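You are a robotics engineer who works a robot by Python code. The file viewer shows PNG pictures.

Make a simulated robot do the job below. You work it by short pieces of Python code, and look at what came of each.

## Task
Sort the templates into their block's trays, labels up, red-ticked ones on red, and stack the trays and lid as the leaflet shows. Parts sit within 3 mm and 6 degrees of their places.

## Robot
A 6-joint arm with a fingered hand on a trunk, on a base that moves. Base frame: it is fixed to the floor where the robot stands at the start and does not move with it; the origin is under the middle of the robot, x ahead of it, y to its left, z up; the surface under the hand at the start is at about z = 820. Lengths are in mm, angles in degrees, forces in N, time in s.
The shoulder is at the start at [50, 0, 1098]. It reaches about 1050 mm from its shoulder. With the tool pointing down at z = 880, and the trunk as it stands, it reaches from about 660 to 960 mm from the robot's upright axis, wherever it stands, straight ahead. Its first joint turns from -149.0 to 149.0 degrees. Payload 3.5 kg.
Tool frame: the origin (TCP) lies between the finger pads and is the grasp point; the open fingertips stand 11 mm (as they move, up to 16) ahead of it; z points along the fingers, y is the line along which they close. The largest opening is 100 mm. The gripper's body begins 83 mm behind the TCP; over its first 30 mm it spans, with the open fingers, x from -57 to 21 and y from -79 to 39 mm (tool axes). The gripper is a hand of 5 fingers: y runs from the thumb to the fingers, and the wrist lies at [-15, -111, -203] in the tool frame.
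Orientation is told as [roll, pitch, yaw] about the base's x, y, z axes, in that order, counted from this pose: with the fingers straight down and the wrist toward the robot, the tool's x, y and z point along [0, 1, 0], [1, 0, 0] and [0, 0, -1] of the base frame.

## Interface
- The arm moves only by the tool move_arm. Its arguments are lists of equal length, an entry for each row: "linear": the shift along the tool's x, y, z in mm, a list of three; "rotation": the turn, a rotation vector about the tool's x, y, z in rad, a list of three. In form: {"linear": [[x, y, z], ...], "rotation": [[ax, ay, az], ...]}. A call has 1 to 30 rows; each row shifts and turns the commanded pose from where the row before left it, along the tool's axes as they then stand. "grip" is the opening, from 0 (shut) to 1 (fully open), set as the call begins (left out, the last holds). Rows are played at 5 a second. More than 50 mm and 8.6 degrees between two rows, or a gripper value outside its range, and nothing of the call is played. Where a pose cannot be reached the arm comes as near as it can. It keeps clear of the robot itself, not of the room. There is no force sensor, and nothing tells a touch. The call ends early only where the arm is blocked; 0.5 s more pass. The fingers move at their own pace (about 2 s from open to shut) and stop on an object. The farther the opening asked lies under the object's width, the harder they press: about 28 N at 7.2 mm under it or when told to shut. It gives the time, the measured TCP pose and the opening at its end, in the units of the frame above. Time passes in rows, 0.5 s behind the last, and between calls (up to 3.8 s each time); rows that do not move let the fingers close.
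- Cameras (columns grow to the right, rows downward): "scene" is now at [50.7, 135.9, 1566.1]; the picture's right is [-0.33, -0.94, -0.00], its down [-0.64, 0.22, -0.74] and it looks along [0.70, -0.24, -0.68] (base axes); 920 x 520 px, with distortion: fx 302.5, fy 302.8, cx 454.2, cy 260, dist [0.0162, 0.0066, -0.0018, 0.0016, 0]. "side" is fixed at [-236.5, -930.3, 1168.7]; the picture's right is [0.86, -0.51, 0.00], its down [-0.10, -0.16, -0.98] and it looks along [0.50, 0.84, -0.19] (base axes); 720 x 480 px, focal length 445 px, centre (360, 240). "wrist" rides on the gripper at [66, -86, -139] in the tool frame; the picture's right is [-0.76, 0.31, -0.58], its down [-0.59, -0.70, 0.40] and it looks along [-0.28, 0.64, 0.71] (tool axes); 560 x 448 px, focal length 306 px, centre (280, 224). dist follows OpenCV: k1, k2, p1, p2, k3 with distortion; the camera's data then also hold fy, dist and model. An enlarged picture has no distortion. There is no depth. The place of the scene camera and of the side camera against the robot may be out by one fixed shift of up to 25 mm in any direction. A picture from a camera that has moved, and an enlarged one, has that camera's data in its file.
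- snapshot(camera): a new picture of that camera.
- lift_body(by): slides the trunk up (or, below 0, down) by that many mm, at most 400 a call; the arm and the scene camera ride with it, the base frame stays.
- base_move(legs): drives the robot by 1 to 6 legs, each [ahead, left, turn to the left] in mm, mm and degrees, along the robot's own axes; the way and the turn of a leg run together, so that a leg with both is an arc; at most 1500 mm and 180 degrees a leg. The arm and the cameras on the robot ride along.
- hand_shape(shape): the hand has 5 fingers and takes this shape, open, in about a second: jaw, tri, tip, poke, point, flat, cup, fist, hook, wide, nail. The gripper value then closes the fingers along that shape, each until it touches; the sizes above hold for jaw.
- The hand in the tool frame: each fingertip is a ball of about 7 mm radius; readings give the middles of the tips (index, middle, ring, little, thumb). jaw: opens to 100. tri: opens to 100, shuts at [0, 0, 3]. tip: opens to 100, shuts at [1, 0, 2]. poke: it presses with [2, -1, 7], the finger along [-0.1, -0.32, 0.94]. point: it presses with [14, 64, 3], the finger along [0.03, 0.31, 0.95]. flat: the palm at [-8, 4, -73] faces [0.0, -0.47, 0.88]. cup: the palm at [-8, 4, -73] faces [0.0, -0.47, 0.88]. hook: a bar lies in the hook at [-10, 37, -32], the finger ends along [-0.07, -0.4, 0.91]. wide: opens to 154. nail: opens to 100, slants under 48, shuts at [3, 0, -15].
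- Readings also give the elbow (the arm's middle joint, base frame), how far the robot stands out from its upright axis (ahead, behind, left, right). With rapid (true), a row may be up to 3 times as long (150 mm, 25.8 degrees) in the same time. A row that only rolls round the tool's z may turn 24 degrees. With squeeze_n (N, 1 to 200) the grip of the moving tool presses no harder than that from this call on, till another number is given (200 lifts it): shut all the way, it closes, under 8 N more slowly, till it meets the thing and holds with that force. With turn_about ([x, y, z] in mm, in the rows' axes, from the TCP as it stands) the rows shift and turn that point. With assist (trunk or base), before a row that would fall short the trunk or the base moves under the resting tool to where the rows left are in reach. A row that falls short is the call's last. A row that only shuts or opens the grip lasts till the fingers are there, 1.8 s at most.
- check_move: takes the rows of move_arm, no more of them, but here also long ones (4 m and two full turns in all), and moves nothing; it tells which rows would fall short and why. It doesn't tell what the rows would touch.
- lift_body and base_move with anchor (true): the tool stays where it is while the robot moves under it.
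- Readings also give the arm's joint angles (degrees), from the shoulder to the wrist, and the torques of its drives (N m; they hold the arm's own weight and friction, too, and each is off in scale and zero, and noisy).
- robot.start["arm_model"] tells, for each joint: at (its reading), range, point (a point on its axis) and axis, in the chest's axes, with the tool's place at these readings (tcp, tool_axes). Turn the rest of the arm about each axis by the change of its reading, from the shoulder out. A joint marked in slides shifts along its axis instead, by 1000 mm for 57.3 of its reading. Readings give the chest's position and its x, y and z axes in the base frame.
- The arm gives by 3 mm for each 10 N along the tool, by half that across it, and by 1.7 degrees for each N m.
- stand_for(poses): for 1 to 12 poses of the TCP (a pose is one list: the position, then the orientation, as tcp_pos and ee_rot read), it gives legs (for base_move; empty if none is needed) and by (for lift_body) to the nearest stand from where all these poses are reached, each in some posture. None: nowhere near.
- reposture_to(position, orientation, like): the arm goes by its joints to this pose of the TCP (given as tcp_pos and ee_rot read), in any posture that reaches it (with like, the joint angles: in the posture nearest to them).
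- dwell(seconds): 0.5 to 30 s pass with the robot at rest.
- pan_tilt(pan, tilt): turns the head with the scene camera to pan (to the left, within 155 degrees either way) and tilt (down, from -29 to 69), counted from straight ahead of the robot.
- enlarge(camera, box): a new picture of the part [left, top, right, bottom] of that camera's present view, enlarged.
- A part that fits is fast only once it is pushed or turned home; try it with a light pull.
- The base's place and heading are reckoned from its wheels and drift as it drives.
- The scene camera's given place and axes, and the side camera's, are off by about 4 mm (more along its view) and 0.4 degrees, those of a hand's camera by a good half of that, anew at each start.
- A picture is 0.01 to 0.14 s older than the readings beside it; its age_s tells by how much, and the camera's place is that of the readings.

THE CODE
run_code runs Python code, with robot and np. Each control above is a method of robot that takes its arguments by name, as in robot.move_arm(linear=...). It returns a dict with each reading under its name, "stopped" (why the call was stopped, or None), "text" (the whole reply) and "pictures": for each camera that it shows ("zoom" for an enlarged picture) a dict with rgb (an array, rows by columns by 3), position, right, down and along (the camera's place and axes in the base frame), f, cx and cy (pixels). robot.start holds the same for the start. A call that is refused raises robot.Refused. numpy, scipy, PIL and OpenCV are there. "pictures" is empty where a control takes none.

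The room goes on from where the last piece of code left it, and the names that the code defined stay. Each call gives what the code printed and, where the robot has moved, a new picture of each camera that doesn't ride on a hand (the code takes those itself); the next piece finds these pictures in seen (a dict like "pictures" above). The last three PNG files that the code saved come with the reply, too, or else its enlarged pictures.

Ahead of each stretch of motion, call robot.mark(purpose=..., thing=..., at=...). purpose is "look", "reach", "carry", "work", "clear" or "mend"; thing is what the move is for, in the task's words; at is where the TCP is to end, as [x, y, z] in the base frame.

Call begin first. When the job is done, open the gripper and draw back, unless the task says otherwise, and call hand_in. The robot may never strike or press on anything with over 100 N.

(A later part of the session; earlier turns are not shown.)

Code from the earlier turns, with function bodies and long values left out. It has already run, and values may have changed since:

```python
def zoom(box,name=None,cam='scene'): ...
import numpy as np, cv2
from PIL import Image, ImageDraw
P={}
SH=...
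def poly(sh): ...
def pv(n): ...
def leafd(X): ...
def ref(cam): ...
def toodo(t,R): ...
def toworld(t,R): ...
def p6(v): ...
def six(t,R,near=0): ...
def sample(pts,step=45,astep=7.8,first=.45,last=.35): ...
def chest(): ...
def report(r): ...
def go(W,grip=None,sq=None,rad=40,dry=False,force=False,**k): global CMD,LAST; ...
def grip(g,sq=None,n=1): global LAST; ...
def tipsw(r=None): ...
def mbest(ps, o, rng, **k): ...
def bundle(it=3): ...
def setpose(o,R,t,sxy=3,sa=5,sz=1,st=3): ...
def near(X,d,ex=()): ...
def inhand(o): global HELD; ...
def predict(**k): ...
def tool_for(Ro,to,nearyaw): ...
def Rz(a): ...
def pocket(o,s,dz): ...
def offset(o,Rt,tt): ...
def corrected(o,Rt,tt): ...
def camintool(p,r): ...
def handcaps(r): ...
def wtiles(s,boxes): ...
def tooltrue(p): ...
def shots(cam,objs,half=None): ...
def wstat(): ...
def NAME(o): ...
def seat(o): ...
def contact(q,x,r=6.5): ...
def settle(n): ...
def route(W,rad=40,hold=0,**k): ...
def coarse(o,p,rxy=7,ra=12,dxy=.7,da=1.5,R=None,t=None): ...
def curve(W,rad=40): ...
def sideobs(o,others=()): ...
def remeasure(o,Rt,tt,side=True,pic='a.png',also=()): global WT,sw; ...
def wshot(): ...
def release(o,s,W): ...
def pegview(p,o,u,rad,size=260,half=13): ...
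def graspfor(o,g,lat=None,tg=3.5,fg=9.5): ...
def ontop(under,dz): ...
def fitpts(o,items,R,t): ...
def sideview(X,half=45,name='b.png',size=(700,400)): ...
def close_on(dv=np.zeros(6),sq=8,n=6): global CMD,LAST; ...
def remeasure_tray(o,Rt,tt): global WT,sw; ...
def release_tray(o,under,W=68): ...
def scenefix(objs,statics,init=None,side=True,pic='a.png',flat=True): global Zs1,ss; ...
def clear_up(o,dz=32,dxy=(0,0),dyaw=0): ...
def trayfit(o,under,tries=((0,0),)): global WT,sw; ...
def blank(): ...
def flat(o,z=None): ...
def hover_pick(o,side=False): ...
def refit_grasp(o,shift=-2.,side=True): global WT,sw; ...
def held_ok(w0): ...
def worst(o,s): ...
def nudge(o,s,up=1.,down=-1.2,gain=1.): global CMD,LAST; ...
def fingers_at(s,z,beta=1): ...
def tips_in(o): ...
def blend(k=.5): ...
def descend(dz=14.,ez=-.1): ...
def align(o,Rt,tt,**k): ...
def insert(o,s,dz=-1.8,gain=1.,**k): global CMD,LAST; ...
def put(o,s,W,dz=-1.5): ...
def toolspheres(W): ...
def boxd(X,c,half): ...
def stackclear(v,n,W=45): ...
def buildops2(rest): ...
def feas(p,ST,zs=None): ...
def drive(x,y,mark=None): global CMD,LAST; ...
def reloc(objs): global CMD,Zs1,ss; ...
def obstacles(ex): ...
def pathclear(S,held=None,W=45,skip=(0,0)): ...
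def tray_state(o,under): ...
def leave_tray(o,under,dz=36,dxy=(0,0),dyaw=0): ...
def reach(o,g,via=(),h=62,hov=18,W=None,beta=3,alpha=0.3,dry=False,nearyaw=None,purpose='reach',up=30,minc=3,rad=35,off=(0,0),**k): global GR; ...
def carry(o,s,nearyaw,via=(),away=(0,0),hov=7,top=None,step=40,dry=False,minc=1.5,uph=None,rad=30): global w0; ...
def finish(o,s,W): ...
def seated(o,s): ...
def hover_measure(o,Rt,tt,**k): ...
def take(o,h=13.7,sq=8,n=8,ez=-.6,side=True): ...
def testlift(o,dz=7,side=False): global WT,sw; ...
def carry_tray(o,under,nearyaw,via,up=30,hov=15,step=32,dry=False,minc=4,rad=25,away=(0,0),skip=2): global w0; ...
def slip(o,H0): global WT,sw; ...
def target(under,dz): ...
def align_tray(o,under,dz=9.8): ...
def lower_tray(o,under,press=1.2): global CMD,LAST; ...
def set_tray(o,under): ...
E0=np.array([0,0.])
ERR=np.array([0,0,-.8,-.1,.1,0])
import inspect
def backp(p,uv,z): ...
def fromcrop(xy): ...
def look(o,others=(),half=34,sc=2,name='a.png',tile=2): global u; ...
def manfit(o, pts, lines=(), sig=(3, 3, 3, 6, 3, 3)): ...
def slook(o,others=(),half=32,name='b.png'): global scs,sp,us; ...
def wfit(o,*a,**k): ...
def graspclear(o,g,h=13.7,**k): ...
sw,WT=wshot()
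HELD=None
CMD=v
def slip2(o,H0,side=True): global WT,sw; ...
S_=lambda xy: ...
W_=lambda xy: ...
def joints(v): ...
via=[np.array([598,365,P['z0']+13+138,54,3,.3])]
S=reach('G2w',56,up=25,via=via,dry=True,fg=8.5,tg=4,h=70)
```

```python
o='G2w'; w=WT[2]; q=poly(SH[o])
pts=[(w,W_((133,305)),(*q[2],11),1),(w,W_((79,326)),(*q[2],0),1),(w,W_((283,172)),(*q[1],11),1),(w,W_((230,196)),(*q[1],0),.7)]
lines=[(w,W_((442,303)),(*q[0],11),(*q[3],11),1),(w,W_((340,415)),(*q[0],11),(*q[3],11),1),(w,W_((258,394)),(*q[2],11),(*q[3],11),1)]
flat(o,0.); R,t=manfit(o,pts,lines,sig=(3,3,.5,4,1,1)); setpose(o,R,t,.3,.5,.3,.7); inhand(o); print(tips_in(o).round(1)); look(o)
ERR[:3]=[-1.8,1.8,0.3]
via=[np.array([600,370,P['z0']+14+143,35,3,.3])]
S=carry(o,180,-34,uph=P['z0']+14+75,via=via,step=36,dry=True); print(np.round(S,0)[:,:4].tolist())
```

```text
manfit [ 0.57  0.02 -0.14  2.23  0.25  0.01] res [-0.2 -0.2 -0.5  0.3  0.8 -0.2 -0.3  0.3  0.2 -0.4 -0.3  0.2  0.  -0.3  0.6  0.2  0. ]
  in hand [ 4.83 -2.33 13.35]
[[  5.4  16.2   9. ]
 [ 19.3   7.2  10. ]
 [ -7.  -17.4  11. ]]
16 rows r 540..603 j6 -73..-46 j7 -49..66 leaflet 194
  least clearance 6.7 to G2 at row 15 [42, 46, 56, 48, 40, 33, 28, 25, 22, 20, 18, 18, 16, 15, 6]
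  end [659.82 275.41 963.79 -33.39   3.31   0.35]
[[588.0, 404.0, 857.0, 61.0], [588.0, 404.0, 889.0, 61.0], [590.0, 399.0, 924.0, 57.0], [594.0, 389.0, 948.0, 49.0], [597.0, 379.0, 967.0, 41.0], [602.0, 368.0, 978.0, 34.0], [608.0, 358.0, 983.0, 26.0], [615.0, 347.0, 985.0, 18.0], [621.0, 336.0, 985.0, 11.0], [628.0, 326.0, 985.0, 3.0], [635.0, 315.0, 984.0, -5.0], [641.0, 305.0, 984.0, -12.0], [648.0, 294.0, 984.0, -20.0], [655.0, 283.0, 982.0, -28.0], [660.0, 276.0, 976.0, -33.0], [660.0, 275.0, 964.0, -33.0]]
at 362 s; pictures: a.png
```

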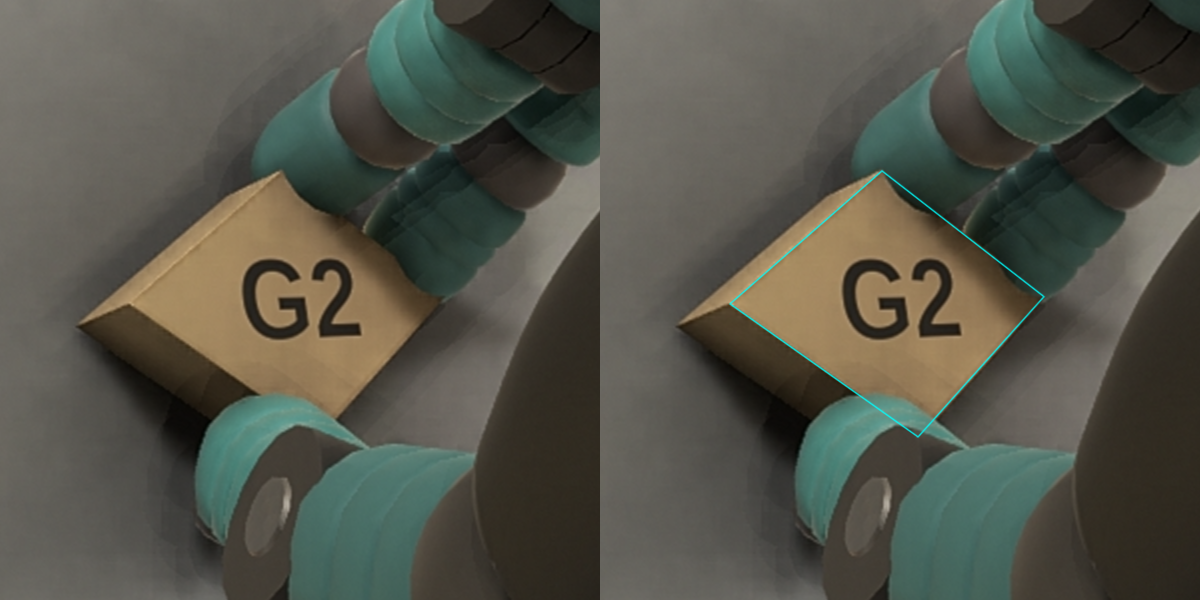

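```python
ob,oo=carry(o,180,-34,uph=P['z0']+14+75,via=via,step=36); look(o,['G2']); slook(o,['G2'])
```

```text
16 rows r 540..603 j6 -73..-46 j7 -49..66 leaflet 194
  least clearance 6.7 to G2 at row 15 [42, 46, 56, 48, 40, 33, 28, 25, 22, 20, 18, 18, 16, 15, 6]
  end [659.82 275.41 963.79 -33.39   3.31   0.35]
16 rows r 540..603 j6 -73..-46 j7 -49..66 leaflet 194
 at [658.76 276.52 964.9  -33.31   3.4   -0.1 ] err [-1.06  1.1   1.11  0.09  0.09 -0.45] open 18.1 stopped None chest z 1203.3 t 365.5
 static edges 31 bad 6 shot [-2.59 -0.61 -0.14] [ 0.09 -0.17  0.03]
  coarse 4.27 -1.0 [0.  0.5 0. ]
 static edges 30 bad 5 shot [-2.63 -0.52 -0.08] [ 0.08 -0.18  0.03]
  G2w edges 5 bad 0 [658.91 283.79 -89.57 121.95  -0.86   0.25] sd [0.09 0.12 0.15 0.1  0.23 0.38]
  true-cmd [-0.9   3.22 -0.38 -0.05  0.28 -0.48] | read-cmd [-1.06  1.1   1.11  0.09  0.09 -0.45] | cam-cmd [-1.77  1.88  0.32 -0.01  0.12 -0.43]
  off [ 0.69  1.89 -0.18] rot [-0.86  0.24 -0.18] worst corner xy 2.05 z -0.5 0.15
  in hand [ 5.11 -2.88 12.79]
at 366 s; pictures: scene, side, a.png, b.png
```

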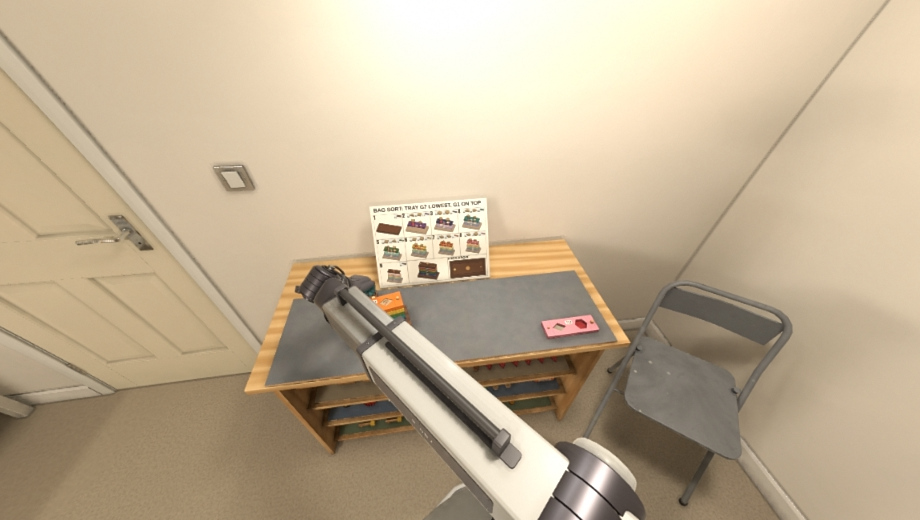

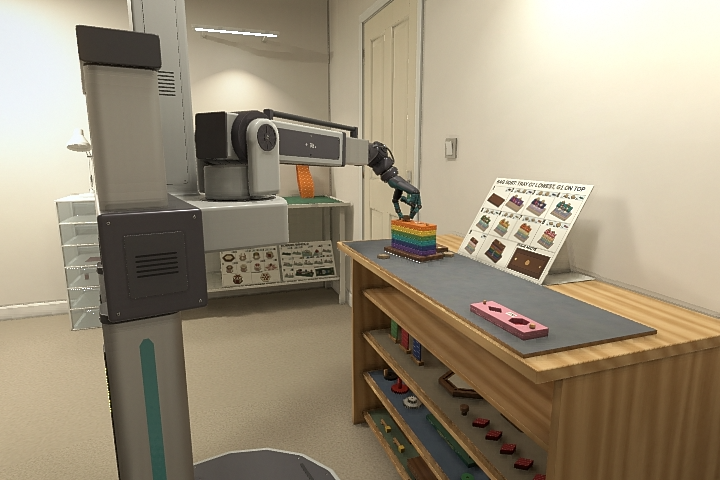

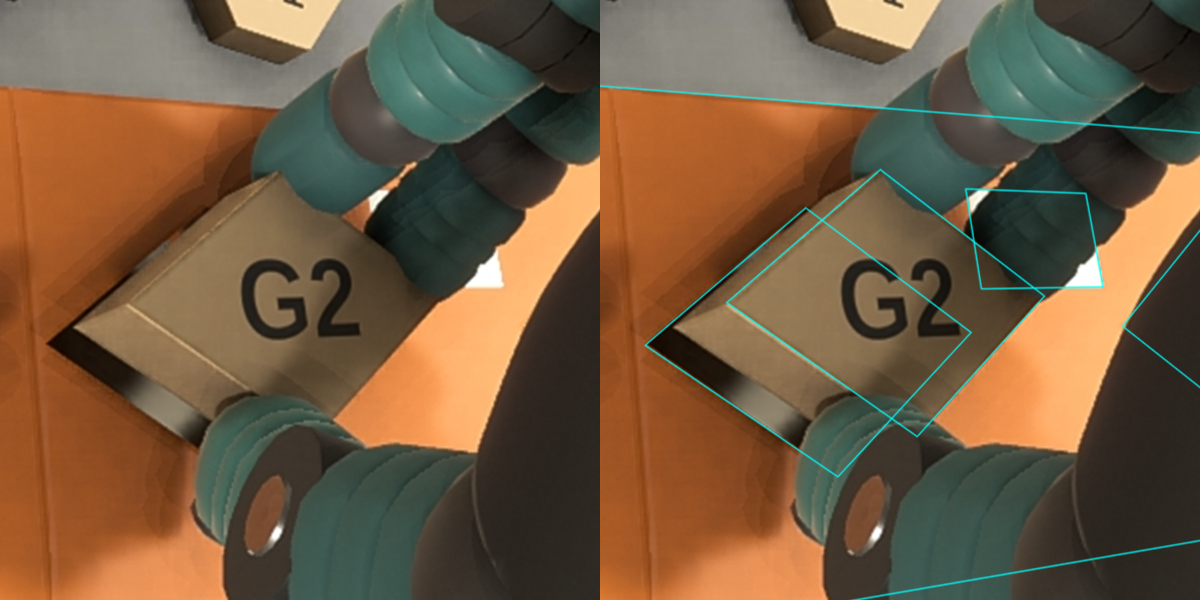

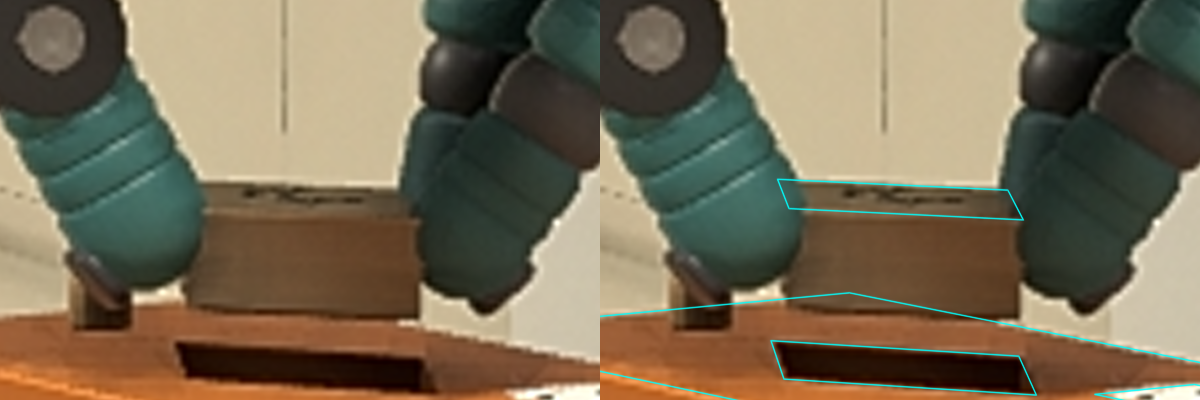

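```python
E0[:]=[-1.2,2.4]; o,s='G2w',180
Rt,tt=pocket(o,s,1.0); ob,oo=align(o,Rt,tt,pic=None); print('margin',worst(o,s))
E0[:]=.7*(six(*tooltrue(WT[0]),CMD[3])-CMD)[:2]+.3*E0
r=put(o,s,37,dz=-1.2)
```

```text
step [-0.61 -1.76 -5.9   0.18 -0.85  0.27]
1 rows r 599..599 j6 -71..-71 j7 66..66 leaflet 191
 at [658.16 277.42 958.1  -33.31   2.7    0.1 ] err [-1.05  3.76  0.22 -0.09  0.24 -0.52] open 18.3 stopped None chest z 1203.3 t 366.2
 static edges 30 bad 5 shot [-0.4  -0.56  0.17] [ 0.08 -0.14  0.02]
 static edges 30 bad 5 shot [-0.37 -0.51  0.22] [ 0.07 -0.13  0.02]
  G2w edges 5 bad 0 [658.82 282.09 -90.1  116.09  -0.24   0.34] sd [0.09 0.11 0.15 0.09 0.23 0.38]
  true-cmd [-0.58  3.3  -0.47 -0.23  0.38 -0.66] | read-cmd [-1.05  3.76  0.22 -0.09  0.24 -0.52] | cam-cmd [-0.79  3.01 -1.17 -0.22  0.27 -0.76]
  off [ 0.6   0.19 -0.04] rot [-0.24  0.34 -0.71] worst corner xy 0.89 z -0.13 0.05
  in hand [ 5.03 -2.69 12.73]
margin 0.17825158264043883
step [-0.47 -0.1  -2.16  0.71  0.   -0.  ]
 at [658.36 275.72 956.1  -32.61   2.9    0.2 ] err [-0.38  2.16  0.38 -0.1   0.44 -0.42] open 18.4 stopped None chest z 1203.3 t 366.7
 static edges 30 bad 5 shot [-0.35 -0.61 -0.83] [ 0.14 -0.05  0.02]
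 static edges 29 bad 2 shot [-0.44 -0.44 -0.76] [ 0.11 -0.07  0.02]
  G2w edges 5 bad 0 [658.53 281.66 -89.51 115.04  -0.13   0.71] sd [0.08 0.11 0.15 0.09 0.23 0.36]
  true-cmd [-0.23  2.82  0.5  -0.24  0.52 -0.38] | read-cmd [-0.38  2.16  0.38 -0.1   0.44 -0.42] | cam-cmd [ 0.25  2.07 -0.33 -0.22  0.41 -0.43]
  off [ 0.31 -0.24 -0.09] rot [-0.13  0.71 -0.12] worst corner xy 0.43 z -0.27 0.1
  in hand [ 5.12 -2.79 12.59]
  margin to the pocket wall 0.6
 at [657.96 275.92 956.3  -32.61   2.8    0.1 ] err [-0.78  2.36  0.58 -0.1   0.34 -0.52] open 39.2 stopped None chest z 1203.3 t 368.6
 tips [[9.6, 26.0, 3.8], [-9.0, 25.8, 3.3], [-0.4, -30.9, 2.9]]
 static edges 30 bad 3 shot [-0.37  0.33 -0.76] [-0.03 -0.03  0.07]
  G2w edges 4 bad 2 [658.4  282.17 -89.99 103.9   -2.77  -1.86] sd [0.11 0.13 0.15 0.11 0.31 0.36]
  true-cmd [-0.88  2.92  0.5  -0.06  0.43 -0.48] | read-cmd [-0.78  2.36  0.58 -0.1   0.34 -0.52] | cam-cmd [-0.07  2.29 -0.19 -0.13  0.39 -0.41]
  off [0.47 0.39 0.77] rot [-2.77 -1.87 -0.5 ] worst corner xy 0.77 z -0.27 1.82
at 369 s; pictures: scene, side, a.png
```

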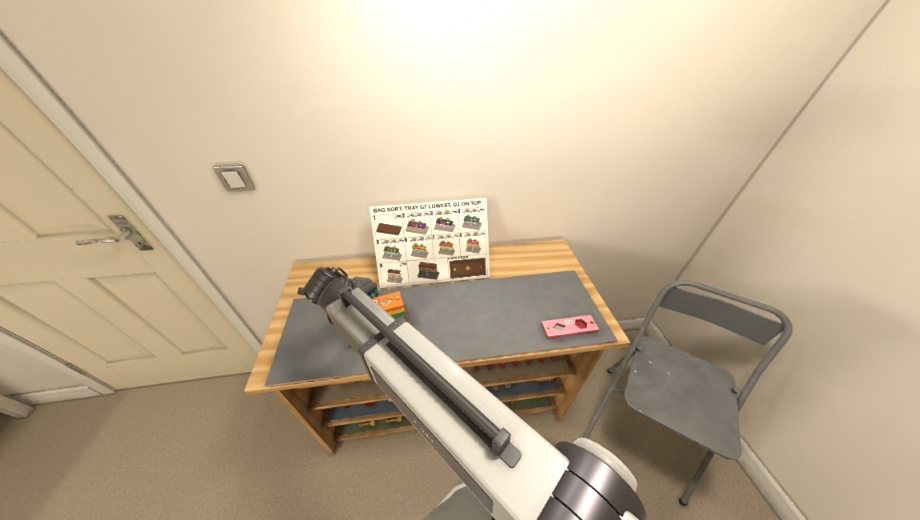

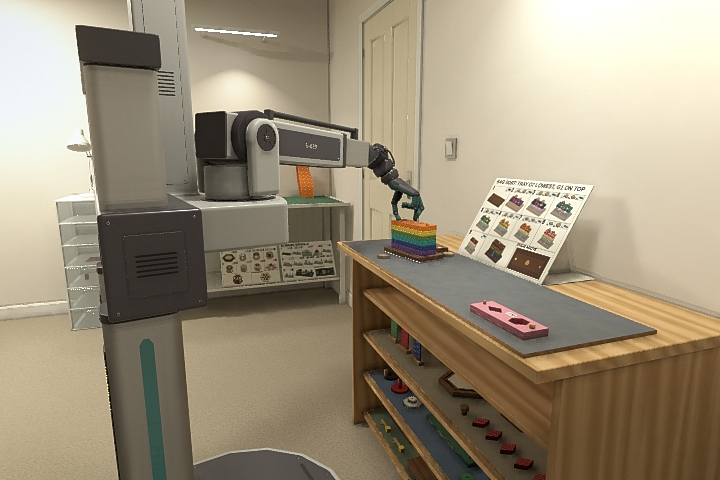

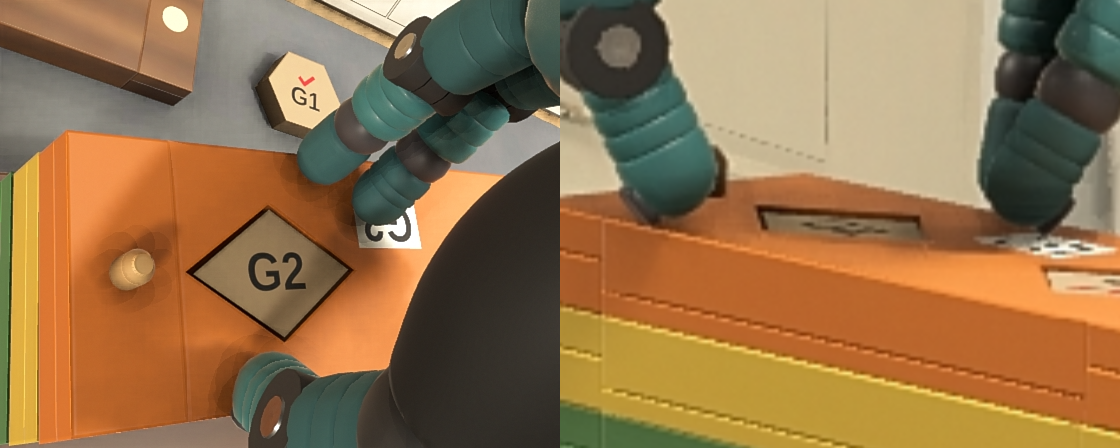

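```python
seat('G2w'); flat('G2',98.95)
ERR[:3]=[-2.6,1.5,2.2]; E0[:]=[-2.4,1.4]
via=[np.array([615,110,P['z0']+13+140,-28,3,.3])]
S=reach('G1',270,up=26,tg=5,fg=7,hov=22,beta=3,via=via,dry=True); print(np.round(S,0)[:,:4].tolist())
```

```text
grasp [ 453.21 -340.  ] -10.076255978947756 opening 70.5
18 rows r 497..595 j6 -72..-46 j7 -57..64 leaflet 159
  least clearance 8.6 to G1 at row 17 [26, 19, 33, 62, 87, 125, 156, 150, 149, 152, 113, 81, 57, 53, 47, 22, 8]
[[658.0, 271.0, 975.0, -32.0], [648.0, 233.0, 982.0, -31.0], [636.0, 190.0, 982.0, -30.0], [625.0, 147.0, 981.0, -29.0], [618.0, 103.0, 979.0, -28.0], [625.0, 60.0, 972.0, -26.0], [628.0, 16.0, 965.0, -24.0], [626.0, -28.0, 958.0, -23.0], [619.0, -72.0, 952.0, -21.0], [608.0, -115.0, 946.0, -20.0], [592.0, -157.0, 940.0, -18.0], [572.0, -196.0, 933.0, -17.0], [548.0, -233.0, 927.0, -15.0], [521.0, -268.0, 920.0, -14.0], [489.0, -299.0, 913.0, -12.0], [460.0, -329.0, 902.0, -10.0], [456.0, -341.0, 876.0, -10.0], [456.0, -341.0, 860.0, -10.0]]
at 369 s; pictures: none, as the robot has not moved
```

```python
r=reach('G1',270,up=26,tg=5,fg=7,hov=22,beta=3,via=via); ob=hover_pick('G1',side=True)
a=sideview(pocket('G2w',180,0)[1],36,None,(460,260)); b=sideview(pocket('G2r',0,0)[1],36,None,(460,260)); z=zoom([322,282,422,362])
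Image.fromarray(np.vstack([np.hstack([a,b]),z['rgb'].astype(np.uint8)])).save('b.png')
```

```text
grasp [ 453.21 -340.  ] -10.076255978947756 opening 70.5
18 rows r 497..595 j6 -72..-46 j7 -57..64 leaflet 159
  least clearance 8.6 to G1 at row 17 [26, 19, 33, 62, 87, 125, 156, 150, 149, 152, 113, 81, 57, 53, 47, 22, 8]
18 rows r 497..595 j6 -72..-46 j7 -57..64 leaflet 159
 at [ 457.66 -341.21  863.7   -10.11    3.3     0.2 ] err [ 1.85  0.29  3.54 -0.13  0.4  -0.1 ] open 70.1 stopped None chest z 1201.1 t 373.2
 static edges 0 bad 0 shot [-1.35  0.5  -0.36] [0.02 0.07 0.02]
  G1 edges 15 bad 1 [ 451.59 -339.67   79.99    0.      0.      0.  ] sd [0.07 0.06 0.07 0.   0.   0.  ]
  true-cmd [ 0.26  1.66  2.73 -0.18  0.39 -0.07] | read-cmd [ 1.85  0.29  3.54 -0.13  0.4  -0.1 ] | cam-cmd [ 0.55  0.88  3.72 -0.27  0.43 -0.18]
at 373 s; pictures: scene, side, a.png, b.png
```

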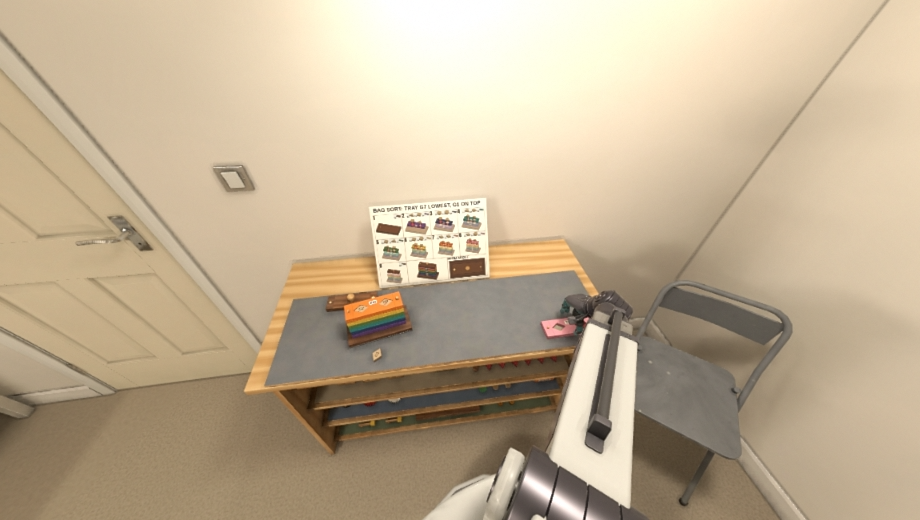

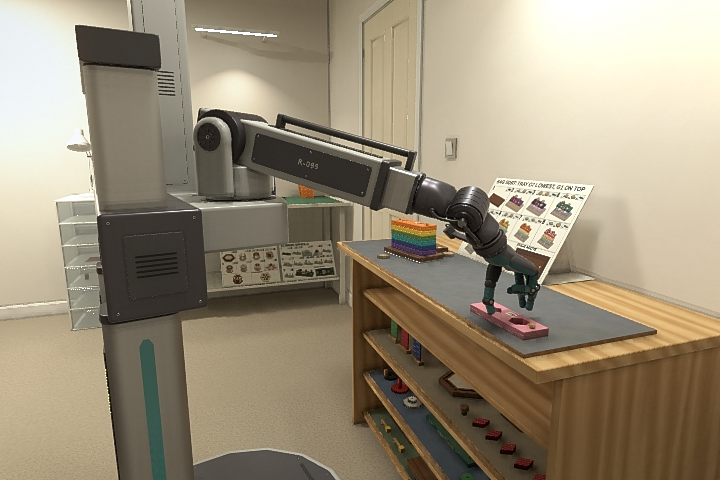

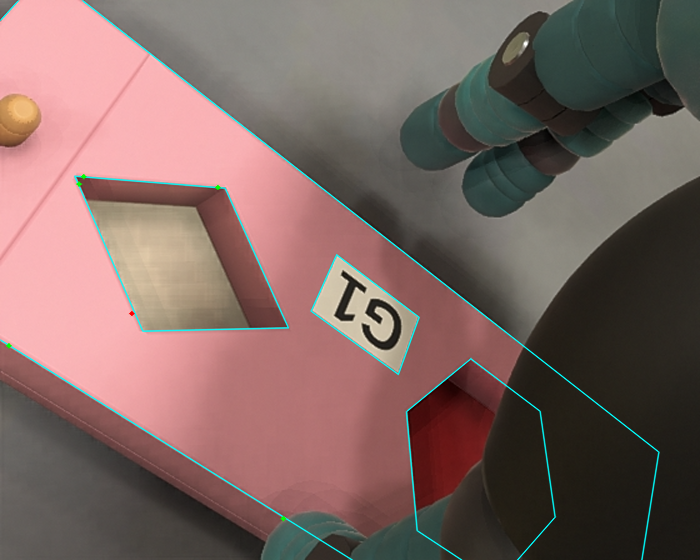

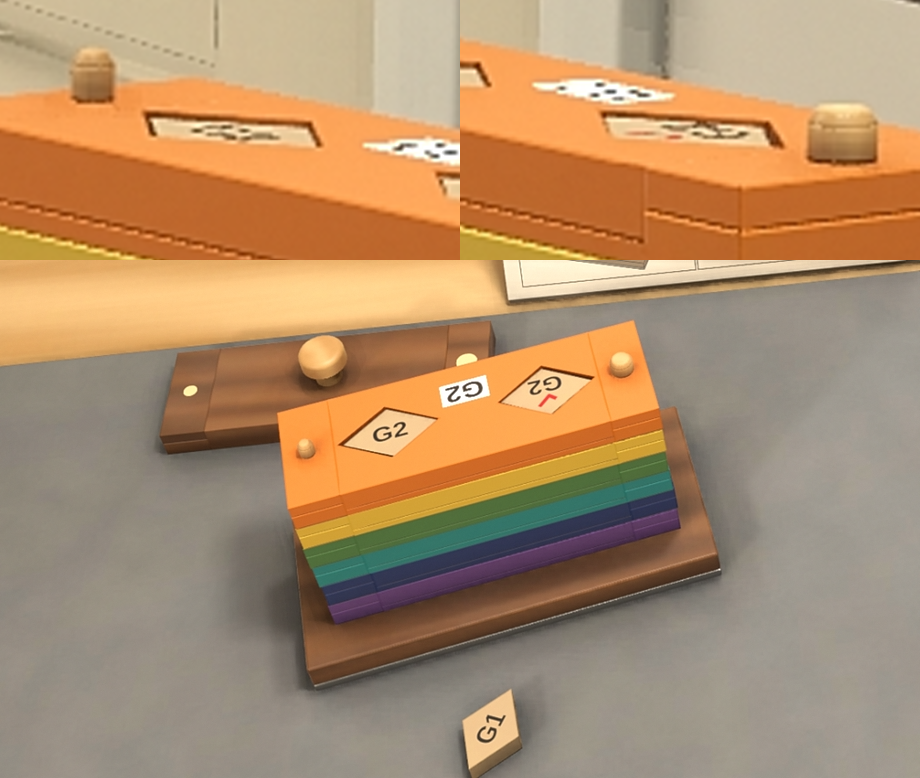

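```python
E0[:]=[-1.2,1.5]
ob,oo=take('G1',13.5,200,10,ez=2.6,side=True)
```

```text
step [ -1.83  -0.   -20.9    0.14  -0.29   0.07]
3 rows r 519..523 j6 -47..-46 j7 -58..-57 leaflet 284
 at [ 455.36 -340.81  841.7    -9.81    2.9     0.1 ] err [ 1.38  0.69  2.44  0.03  0.29 -0.27] open 70.4 stopped None chest z 1201.1 t 374.4
 static edges 15 bad 1 shot [-0.8   0.39 -0.86] [0.06 0.1  0.02]
  true-cmd [-0.17  2.11  2.06  0.03  0.27 -0.17] | read-cmd [ 1.38  0.69  2.44  0.03  0.29 -0.27] | cam-cmd [ 0.61  1.65  2.17 -0.    0.34 -0.28]
  to grasp [0.59 0.56] height 12.96
 at [ 454.86 -339.61  842.5    -9.71    2.9     0.2 ] err [ 0.88  1.89  2.55  0.13  0.29 -0.17] open 46.7 stopped None chest z 1201.1 t 377.6
 tips [[7.8, 31.7, 3.9], [-9.1, 32.0, 4.3], [-0.4, -35.1, 3.9]]
  (no static edges)
 static edges 0 bad 0 shot [-0.5  0.3 -1. ] [ 0.07  0.1  -0.01]
  G1 edges 14 bad 1 [ 452.03 -339.36   79.86    0.      0.     -0.14] sd [0.44 0.37 0.08 0.2  0.04 0.08]
  true-cmd [-0.75  2.64  3.09  0.02  0.24 -0.08] | read-cmd [ 0.88  1.89  2.55  0.13  0.29 -0.17] | cam-cmd [-0.06  1.77  3.52 -0.06  0.31 -0.2 ]
  in hand [ 0.04 -1.02 14.7 ]
  tips in part [[8.5, -32.7, 10.2], [-8.4, -33.1, 10.6], [-0.1, 34.0, 11.1]]
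at 378 s; pictures: scene, side, a.png
```

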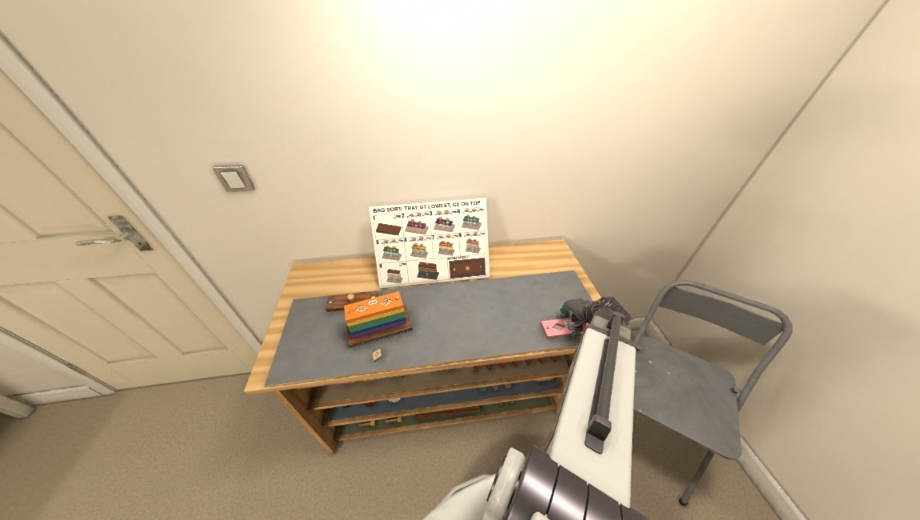

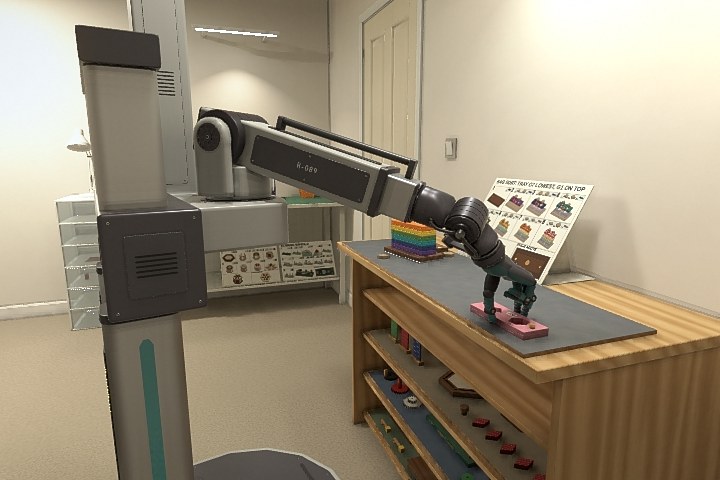

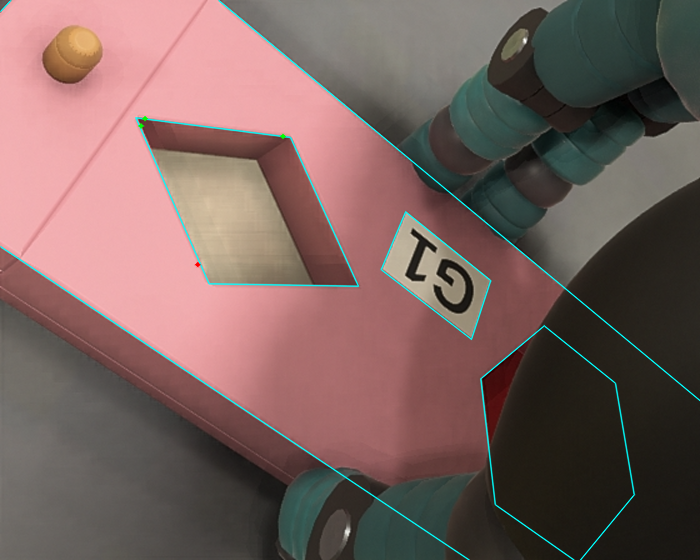

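```python
ERR[:3]=[-1.8,1.8,0.3]; E0[:]=[-1.8,1.8]; H0=HELD
via=[(590,-215,24,-8),(640,-75,34,-5),(648,38,146,-2)]
S=carry_tray('G1','G2',0,via,up=20,step=28,dry=True,skip=1,away=(3,3),rad=35); print(np.round(S,0)[:,:4].tolist())
```

```text
27 rows r 509..552 j6 -54..-40 j7 -57..22 leaflet 107
  least clearance 6.1 to G2peg at row 26 [244, 221, 199, 179, 161, 138, 121, 112, 109, 106, 103, 105, 113, 107, 87, 67, 49, 33, 20, 19, 25, 17, 22, 17, 13, 6]
[[456.0, -339.0, 852.0, -10.0], [473.0, -324.0, 860.0, -10.0], [493.0, -305.0, 862.0, -9.0], [514.0, -286.0, 862.0, -9.0], [534.0, -267.0, 863.0, -9.0], [555.0, -248.0, 864.0, -8.0], [575.0, -228.0, 865.0, -8.0], [591.0, -206.0, 866.0, -8.0], [602.0, -180.0, 868.0, -7.0], [612.0, -154.0, 870.0, -7.0], [621.0, -128.0, 872.0, -6.0], [630.0, -101.0, 874.0, -6.0], [638.0, -76.0, 882.0, -5.0], [642.0, -53.0, 897.0, -4.0], [643.0, -33.0, 917.0, -4.0], [644.0, -13.0, 937.0, -3.0], [646.0, 6.0, 956.0, -3.0], [647.0, 27.0, 975.0, -2.0], [649.0, 53.0, 985.0, -2.0], [651.0, 81.0, 986.0, -1.0], [653.0, 109.0, 986.0, -1.0], [654.0, 136.0, 985.0, -1.0], [656.0, 164.0, 984.0, -0.0], [658.0, 192.0, 983.0, 0.0], [660.0, 220.0, 982.0, 1.0], [661.0, 239.0, 980.0, 1.0], [661.0, 244.0, 973.0, 1.0]]
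at 378 s; pictures: none, as the robot has not moved
```

```python
ob,oo=carry_tray('G1','G2',0,via,up=20,step=28,skip=1,away=(3,3),rad=35); print('slip',HELD[2]-H0[2]); d=tray_state('G1','G2')
```

```text
27 rows r 509..552 j6 -54..-40 j7 -57..22 leaflet 107
  least clearance 6.1 to G2peg at row 26 [244, 221, 199, 179, 161, 138, 121, 112, 109, 106, 103, 105, 113, 107, 87, 67, 49, 33, 20, 19, 25, 17, 22, 17, 13, 6]
27 rows r 509..552 j6 -54..-40 j7 -57..22 leaflet 107
 at [662.71 245.62 973.1    0.79   3.     0.4 ] err [ 1.37  2.04  0.35 -0.13  0.22 -0.03] open 45.5 stopped None chest z 1202.3 t 384.2
 static edges 15 bad 1 shot [-1.05  0.62 -0.29] [-0.17 -0.16  0.03]
 static edges 15 bad 2 shot [-1.16  0.7  -0.21] [-0.2  -0.18  0.06]
  G1 edges 14 bad 0 [661.64 243.73  92.09 129.48  -0.56  -0.14] sd [0.07 0.08 0.07 0.04 0.04 0.09]
  true-cmd [ 0.98  2.02 -0.12 -0.03  0.34 -0.31] | read-cmd [ 1.37  2.04  0.35 -0.13  0.22 -0.03] | cam-cmd [ 1.22  1.2   0.08 -0.14  0.25 -0.13]
  off [ 3.21 -0.93 -0.54] rot [-0.57 -0.13  1.58] worst corner xy 5.83 z -1.44 0.36
  in hand [-1.05 -0.68 14.87]
slip [-1.09  0.34  0.17]
  at pegs [[5.24, -0.89, 15.19], [1.18, -0.98, 13.73]]
at 384 s; pictures: scene, side, a.png, b.png
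```

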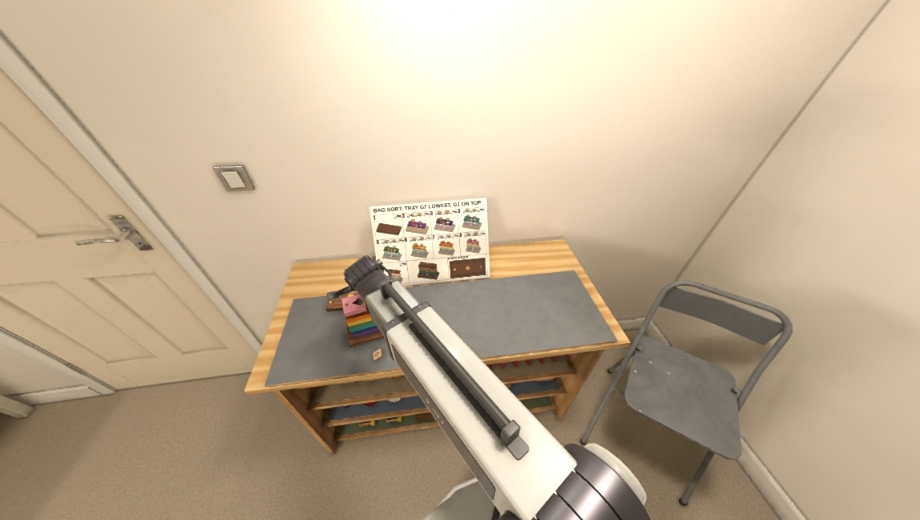

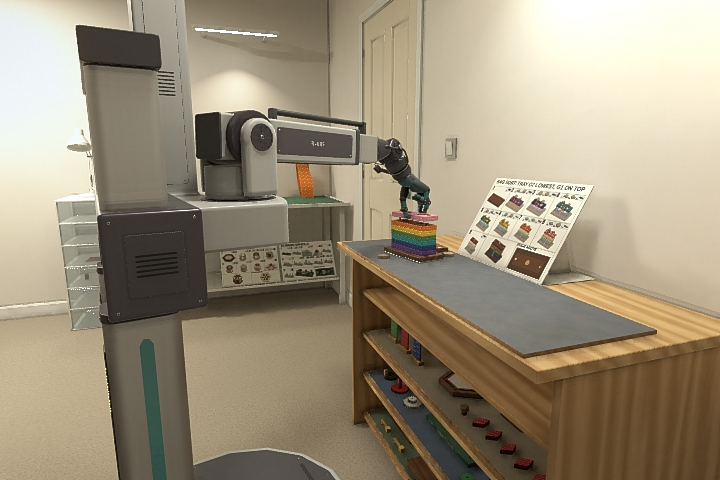

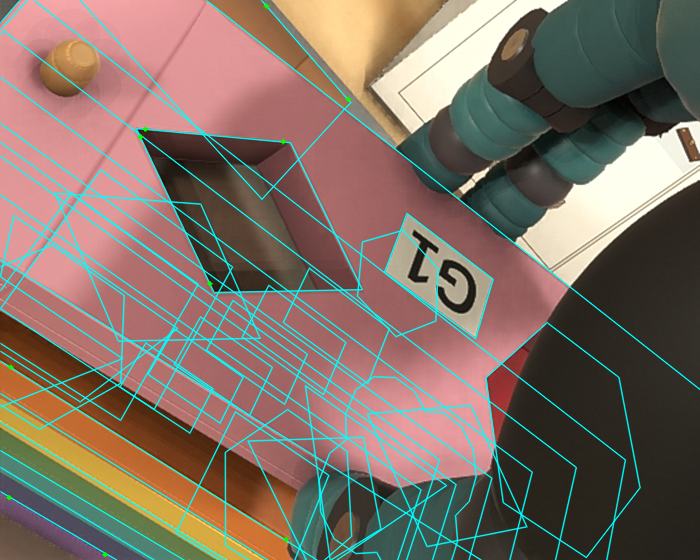

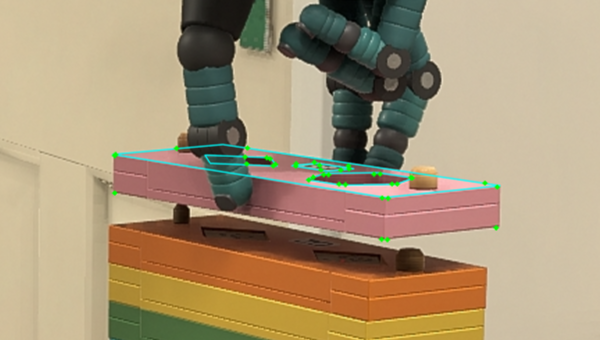

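```python
E0[:]=[-.6,1.9]; print(pv('G2'))
align_tray('G1','G2',dz=10.3); d=tray_state('G1','G2')
```

```text
[658.43 244.66  90.51  98.95   0.     0.  ]
step [-2.3   1.15 -4.15 -1.73 -0.57  0.13]
1 rows r 549..549 j6 -54..-54 j7 25..25 leaflet 190
 at [658.81 245.42 969.8   -0.81   2.6    0.3 ] err [-0.23  0.69  1.2  -0.    0.38 -0.26] open 45.5 stopped None chest z 1202.3 t 385.2
 static edges 13 bad 0 shot [-0.42  0.75  0.38] [ 0.01 -0.13  0.02]
 static edges 14 bad 1 shot [-0.46  0.85  0.41] [-0.02 -0.14  0.03]
  G1 edges 14 bad 0 [657.74 244.19  89.83 126.01  -0.12  -0.06] sd [0.07 0.09 0.07 0.04 0.04 0.09]
  true-cmd [-0.51  0.9   0.57 -0.06  0.45 -0.37] | read-cmd [-0.23  0.69  1.2  -0.    0.38 -0.26] | cam-cmd [-0.17  2.28  1.16 -0.08  0.3  -0.31]
  off [-1.03 -0.82  0.69] rot [-0.12 -0.06 -0.53] worst corner xy 2.13 z 0.49 0.9
  in hand [-0.76 -0.72 14.86]
  at pegs [[-1.56, -0.47, 11.15], [0.19, -0.47, 10.84]]
at 385 s; pictures: scene, side, b.png
```

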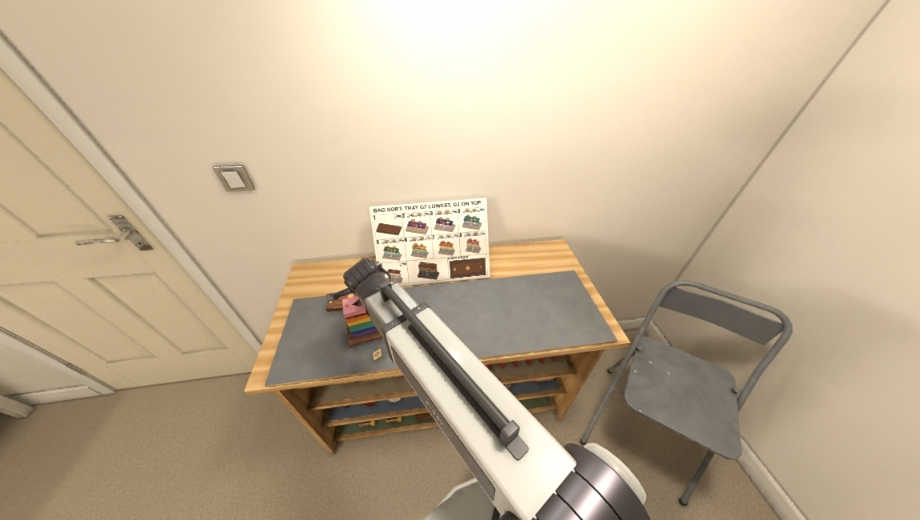

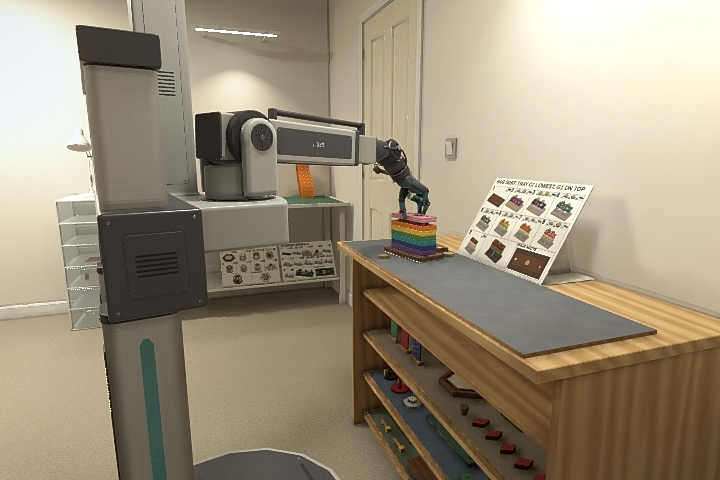

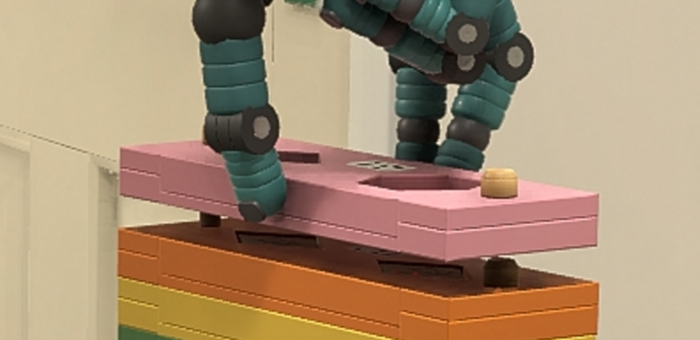

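```python
E0[:]=[-.6,1.4]
ob,oo=lower_tray('G1','G2',press=1.6); d=tray_state('G1','G2')
```

```text
step [  1.06   0.7  -10.99   0.53  -0.12   0.07]
 at [659.51 245.12 958.    -0.31   2.6    0.2 ] err [-0.58 -0.31  1.99 -0.04  0.5  -0.43] open 45.5 stopped None chest z 1202.5 t 386.3
 static edges 13 bad 1 shot [-1.31  0.04  0.35] [-0.08 -0.19  0.02]
 static edges 14 bad 2 shot [-1.08 -0.05  0.53] [-0.07 -0.14  0.04]
  G1 edges 15 bad 1 [658.58 245.01  90.41 114.92   0.07   0.05] sd [0.07 0.09 0.06 0.04 0.04 0.08]
  true-cmd [-0.76  1.08  1.76 -0.08  0.62 -0.51] | read-cmd [-0.58 -0.31  1.99 -0.04  0.5  -0.43] | cam-cmd [-1.65  1.56  2.94 -0.17  0.54 -0.34]
  off [-0.2 -0.  -0.1] rot [0.07 0.05 0.05] worst corner xy 0.27 z -0.23 0.03
  in hand [-0.82 -0.72 14.55]
  at pegs [[0.02, 0.35, -0.18], [0.28, 0.35, -0.01]]
at 386 s; pictures: scene, side, b.png
```

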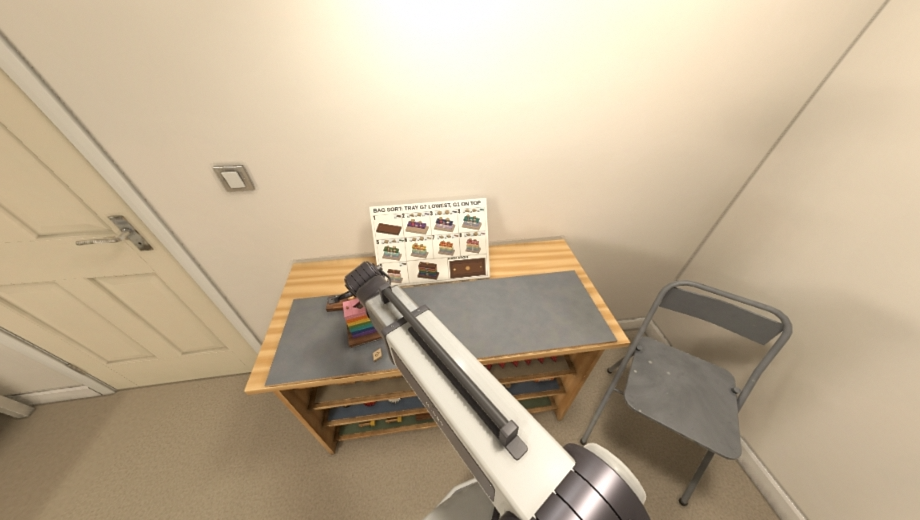

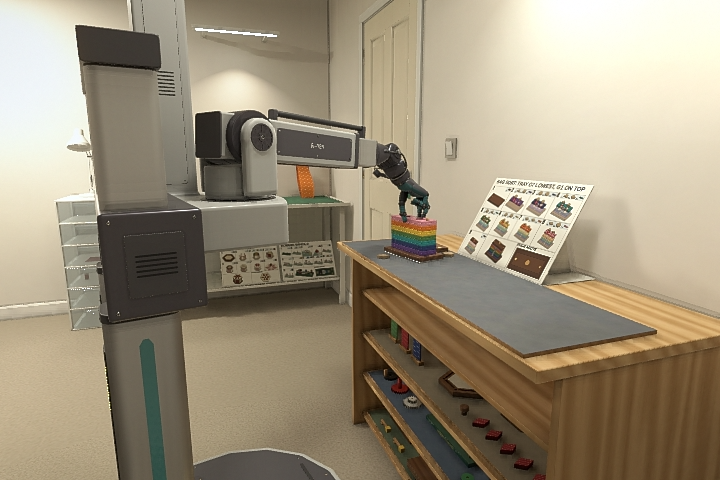

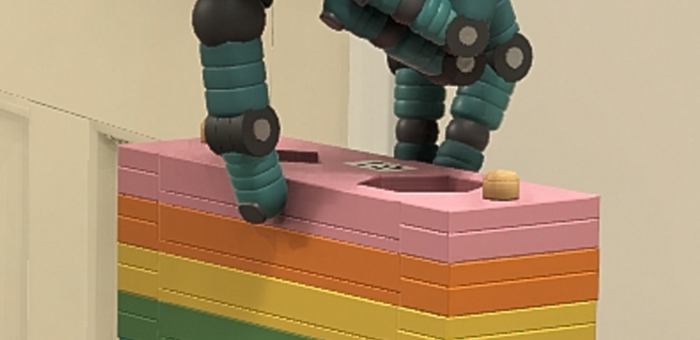

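```python
try: ob=leave_tray('G1','G2',dz=36,dxy=(5,-3),dyaw=3)
except AssertionError as e: print('ASSERT',e)
print(pv('G1'))
graspclear('G1r',90,tg=4,fg=8)
ERR[:3]=[-1.0,1.5,0.5]; E0[:]=[-1.0,1.5]
via=[np.array([752,188,CMD[2]+2,92,3,.3]),np.array([760,181,P['z0']+135,110,3,.3])]
S=reach('G1r',90,up=0,via=via,dry=True,fg=8,tg=4,h=50,rad=25); print(np.round(S,0)[:,:4].tolist())
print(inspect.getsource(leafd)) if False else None
c,yaw,W=graspfor('G1r',90,fg=8,tg=4); print([int((leafd((lambda t,R:t+toolspheres(W)[:,:3]@R.T)(*p6(v)))-toolspheres(W)[:,3]).min()) for v in S])
```

```text
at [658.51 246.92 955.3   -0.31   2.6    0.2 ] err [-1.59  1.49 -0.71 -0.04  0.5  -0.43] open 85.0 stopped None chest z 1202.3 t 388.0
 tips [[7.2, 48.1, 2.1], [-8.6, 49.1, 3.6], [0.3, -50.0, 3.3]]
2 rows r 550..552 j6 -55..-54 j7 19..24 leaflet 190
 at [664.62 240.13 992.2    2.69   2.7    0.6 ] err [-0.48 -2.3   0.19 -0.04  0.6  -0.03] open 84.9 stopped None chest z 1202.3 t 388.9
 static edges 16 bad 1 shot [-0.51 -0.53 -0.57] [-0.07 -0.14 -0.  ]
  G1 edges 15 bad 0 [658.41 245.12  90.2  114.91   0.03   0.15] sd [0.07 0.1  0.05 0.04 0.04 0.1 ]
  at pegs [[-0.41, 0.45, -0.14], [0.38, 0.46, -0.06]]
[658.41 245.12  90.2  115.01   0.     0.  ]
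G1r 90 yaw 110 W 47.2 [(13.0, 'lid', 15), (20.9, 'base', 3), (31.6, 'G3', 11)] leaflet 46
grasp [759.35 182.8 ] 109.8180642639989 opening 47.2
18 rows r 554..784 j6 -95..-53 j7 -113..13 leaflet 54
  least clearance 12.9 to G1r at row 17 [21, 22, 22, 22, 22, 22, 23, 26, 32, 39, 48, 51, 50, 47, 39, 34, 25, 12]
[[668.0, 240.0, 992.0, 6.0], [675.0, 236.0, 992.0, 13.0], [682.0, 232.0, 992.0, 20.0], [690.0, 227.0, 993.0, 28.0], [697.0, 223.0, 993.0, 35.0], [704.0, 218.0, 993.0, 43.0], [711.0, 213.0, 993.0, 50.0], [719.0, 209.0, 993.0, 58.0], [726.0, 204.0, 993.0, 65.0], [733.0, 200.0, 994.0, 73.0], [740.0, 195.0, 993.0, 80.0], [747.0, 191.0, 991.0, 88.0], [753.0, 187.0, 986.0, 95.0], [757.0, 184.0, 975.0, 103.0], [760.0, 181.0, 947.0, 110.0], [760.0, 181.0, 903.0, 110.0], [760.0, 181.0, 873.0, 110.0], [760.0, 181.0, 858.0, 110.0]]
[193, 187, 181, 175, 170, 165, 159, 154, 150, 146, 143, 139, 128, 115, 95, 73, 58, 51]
at 389 s; pictures: scene, side, b.png
```

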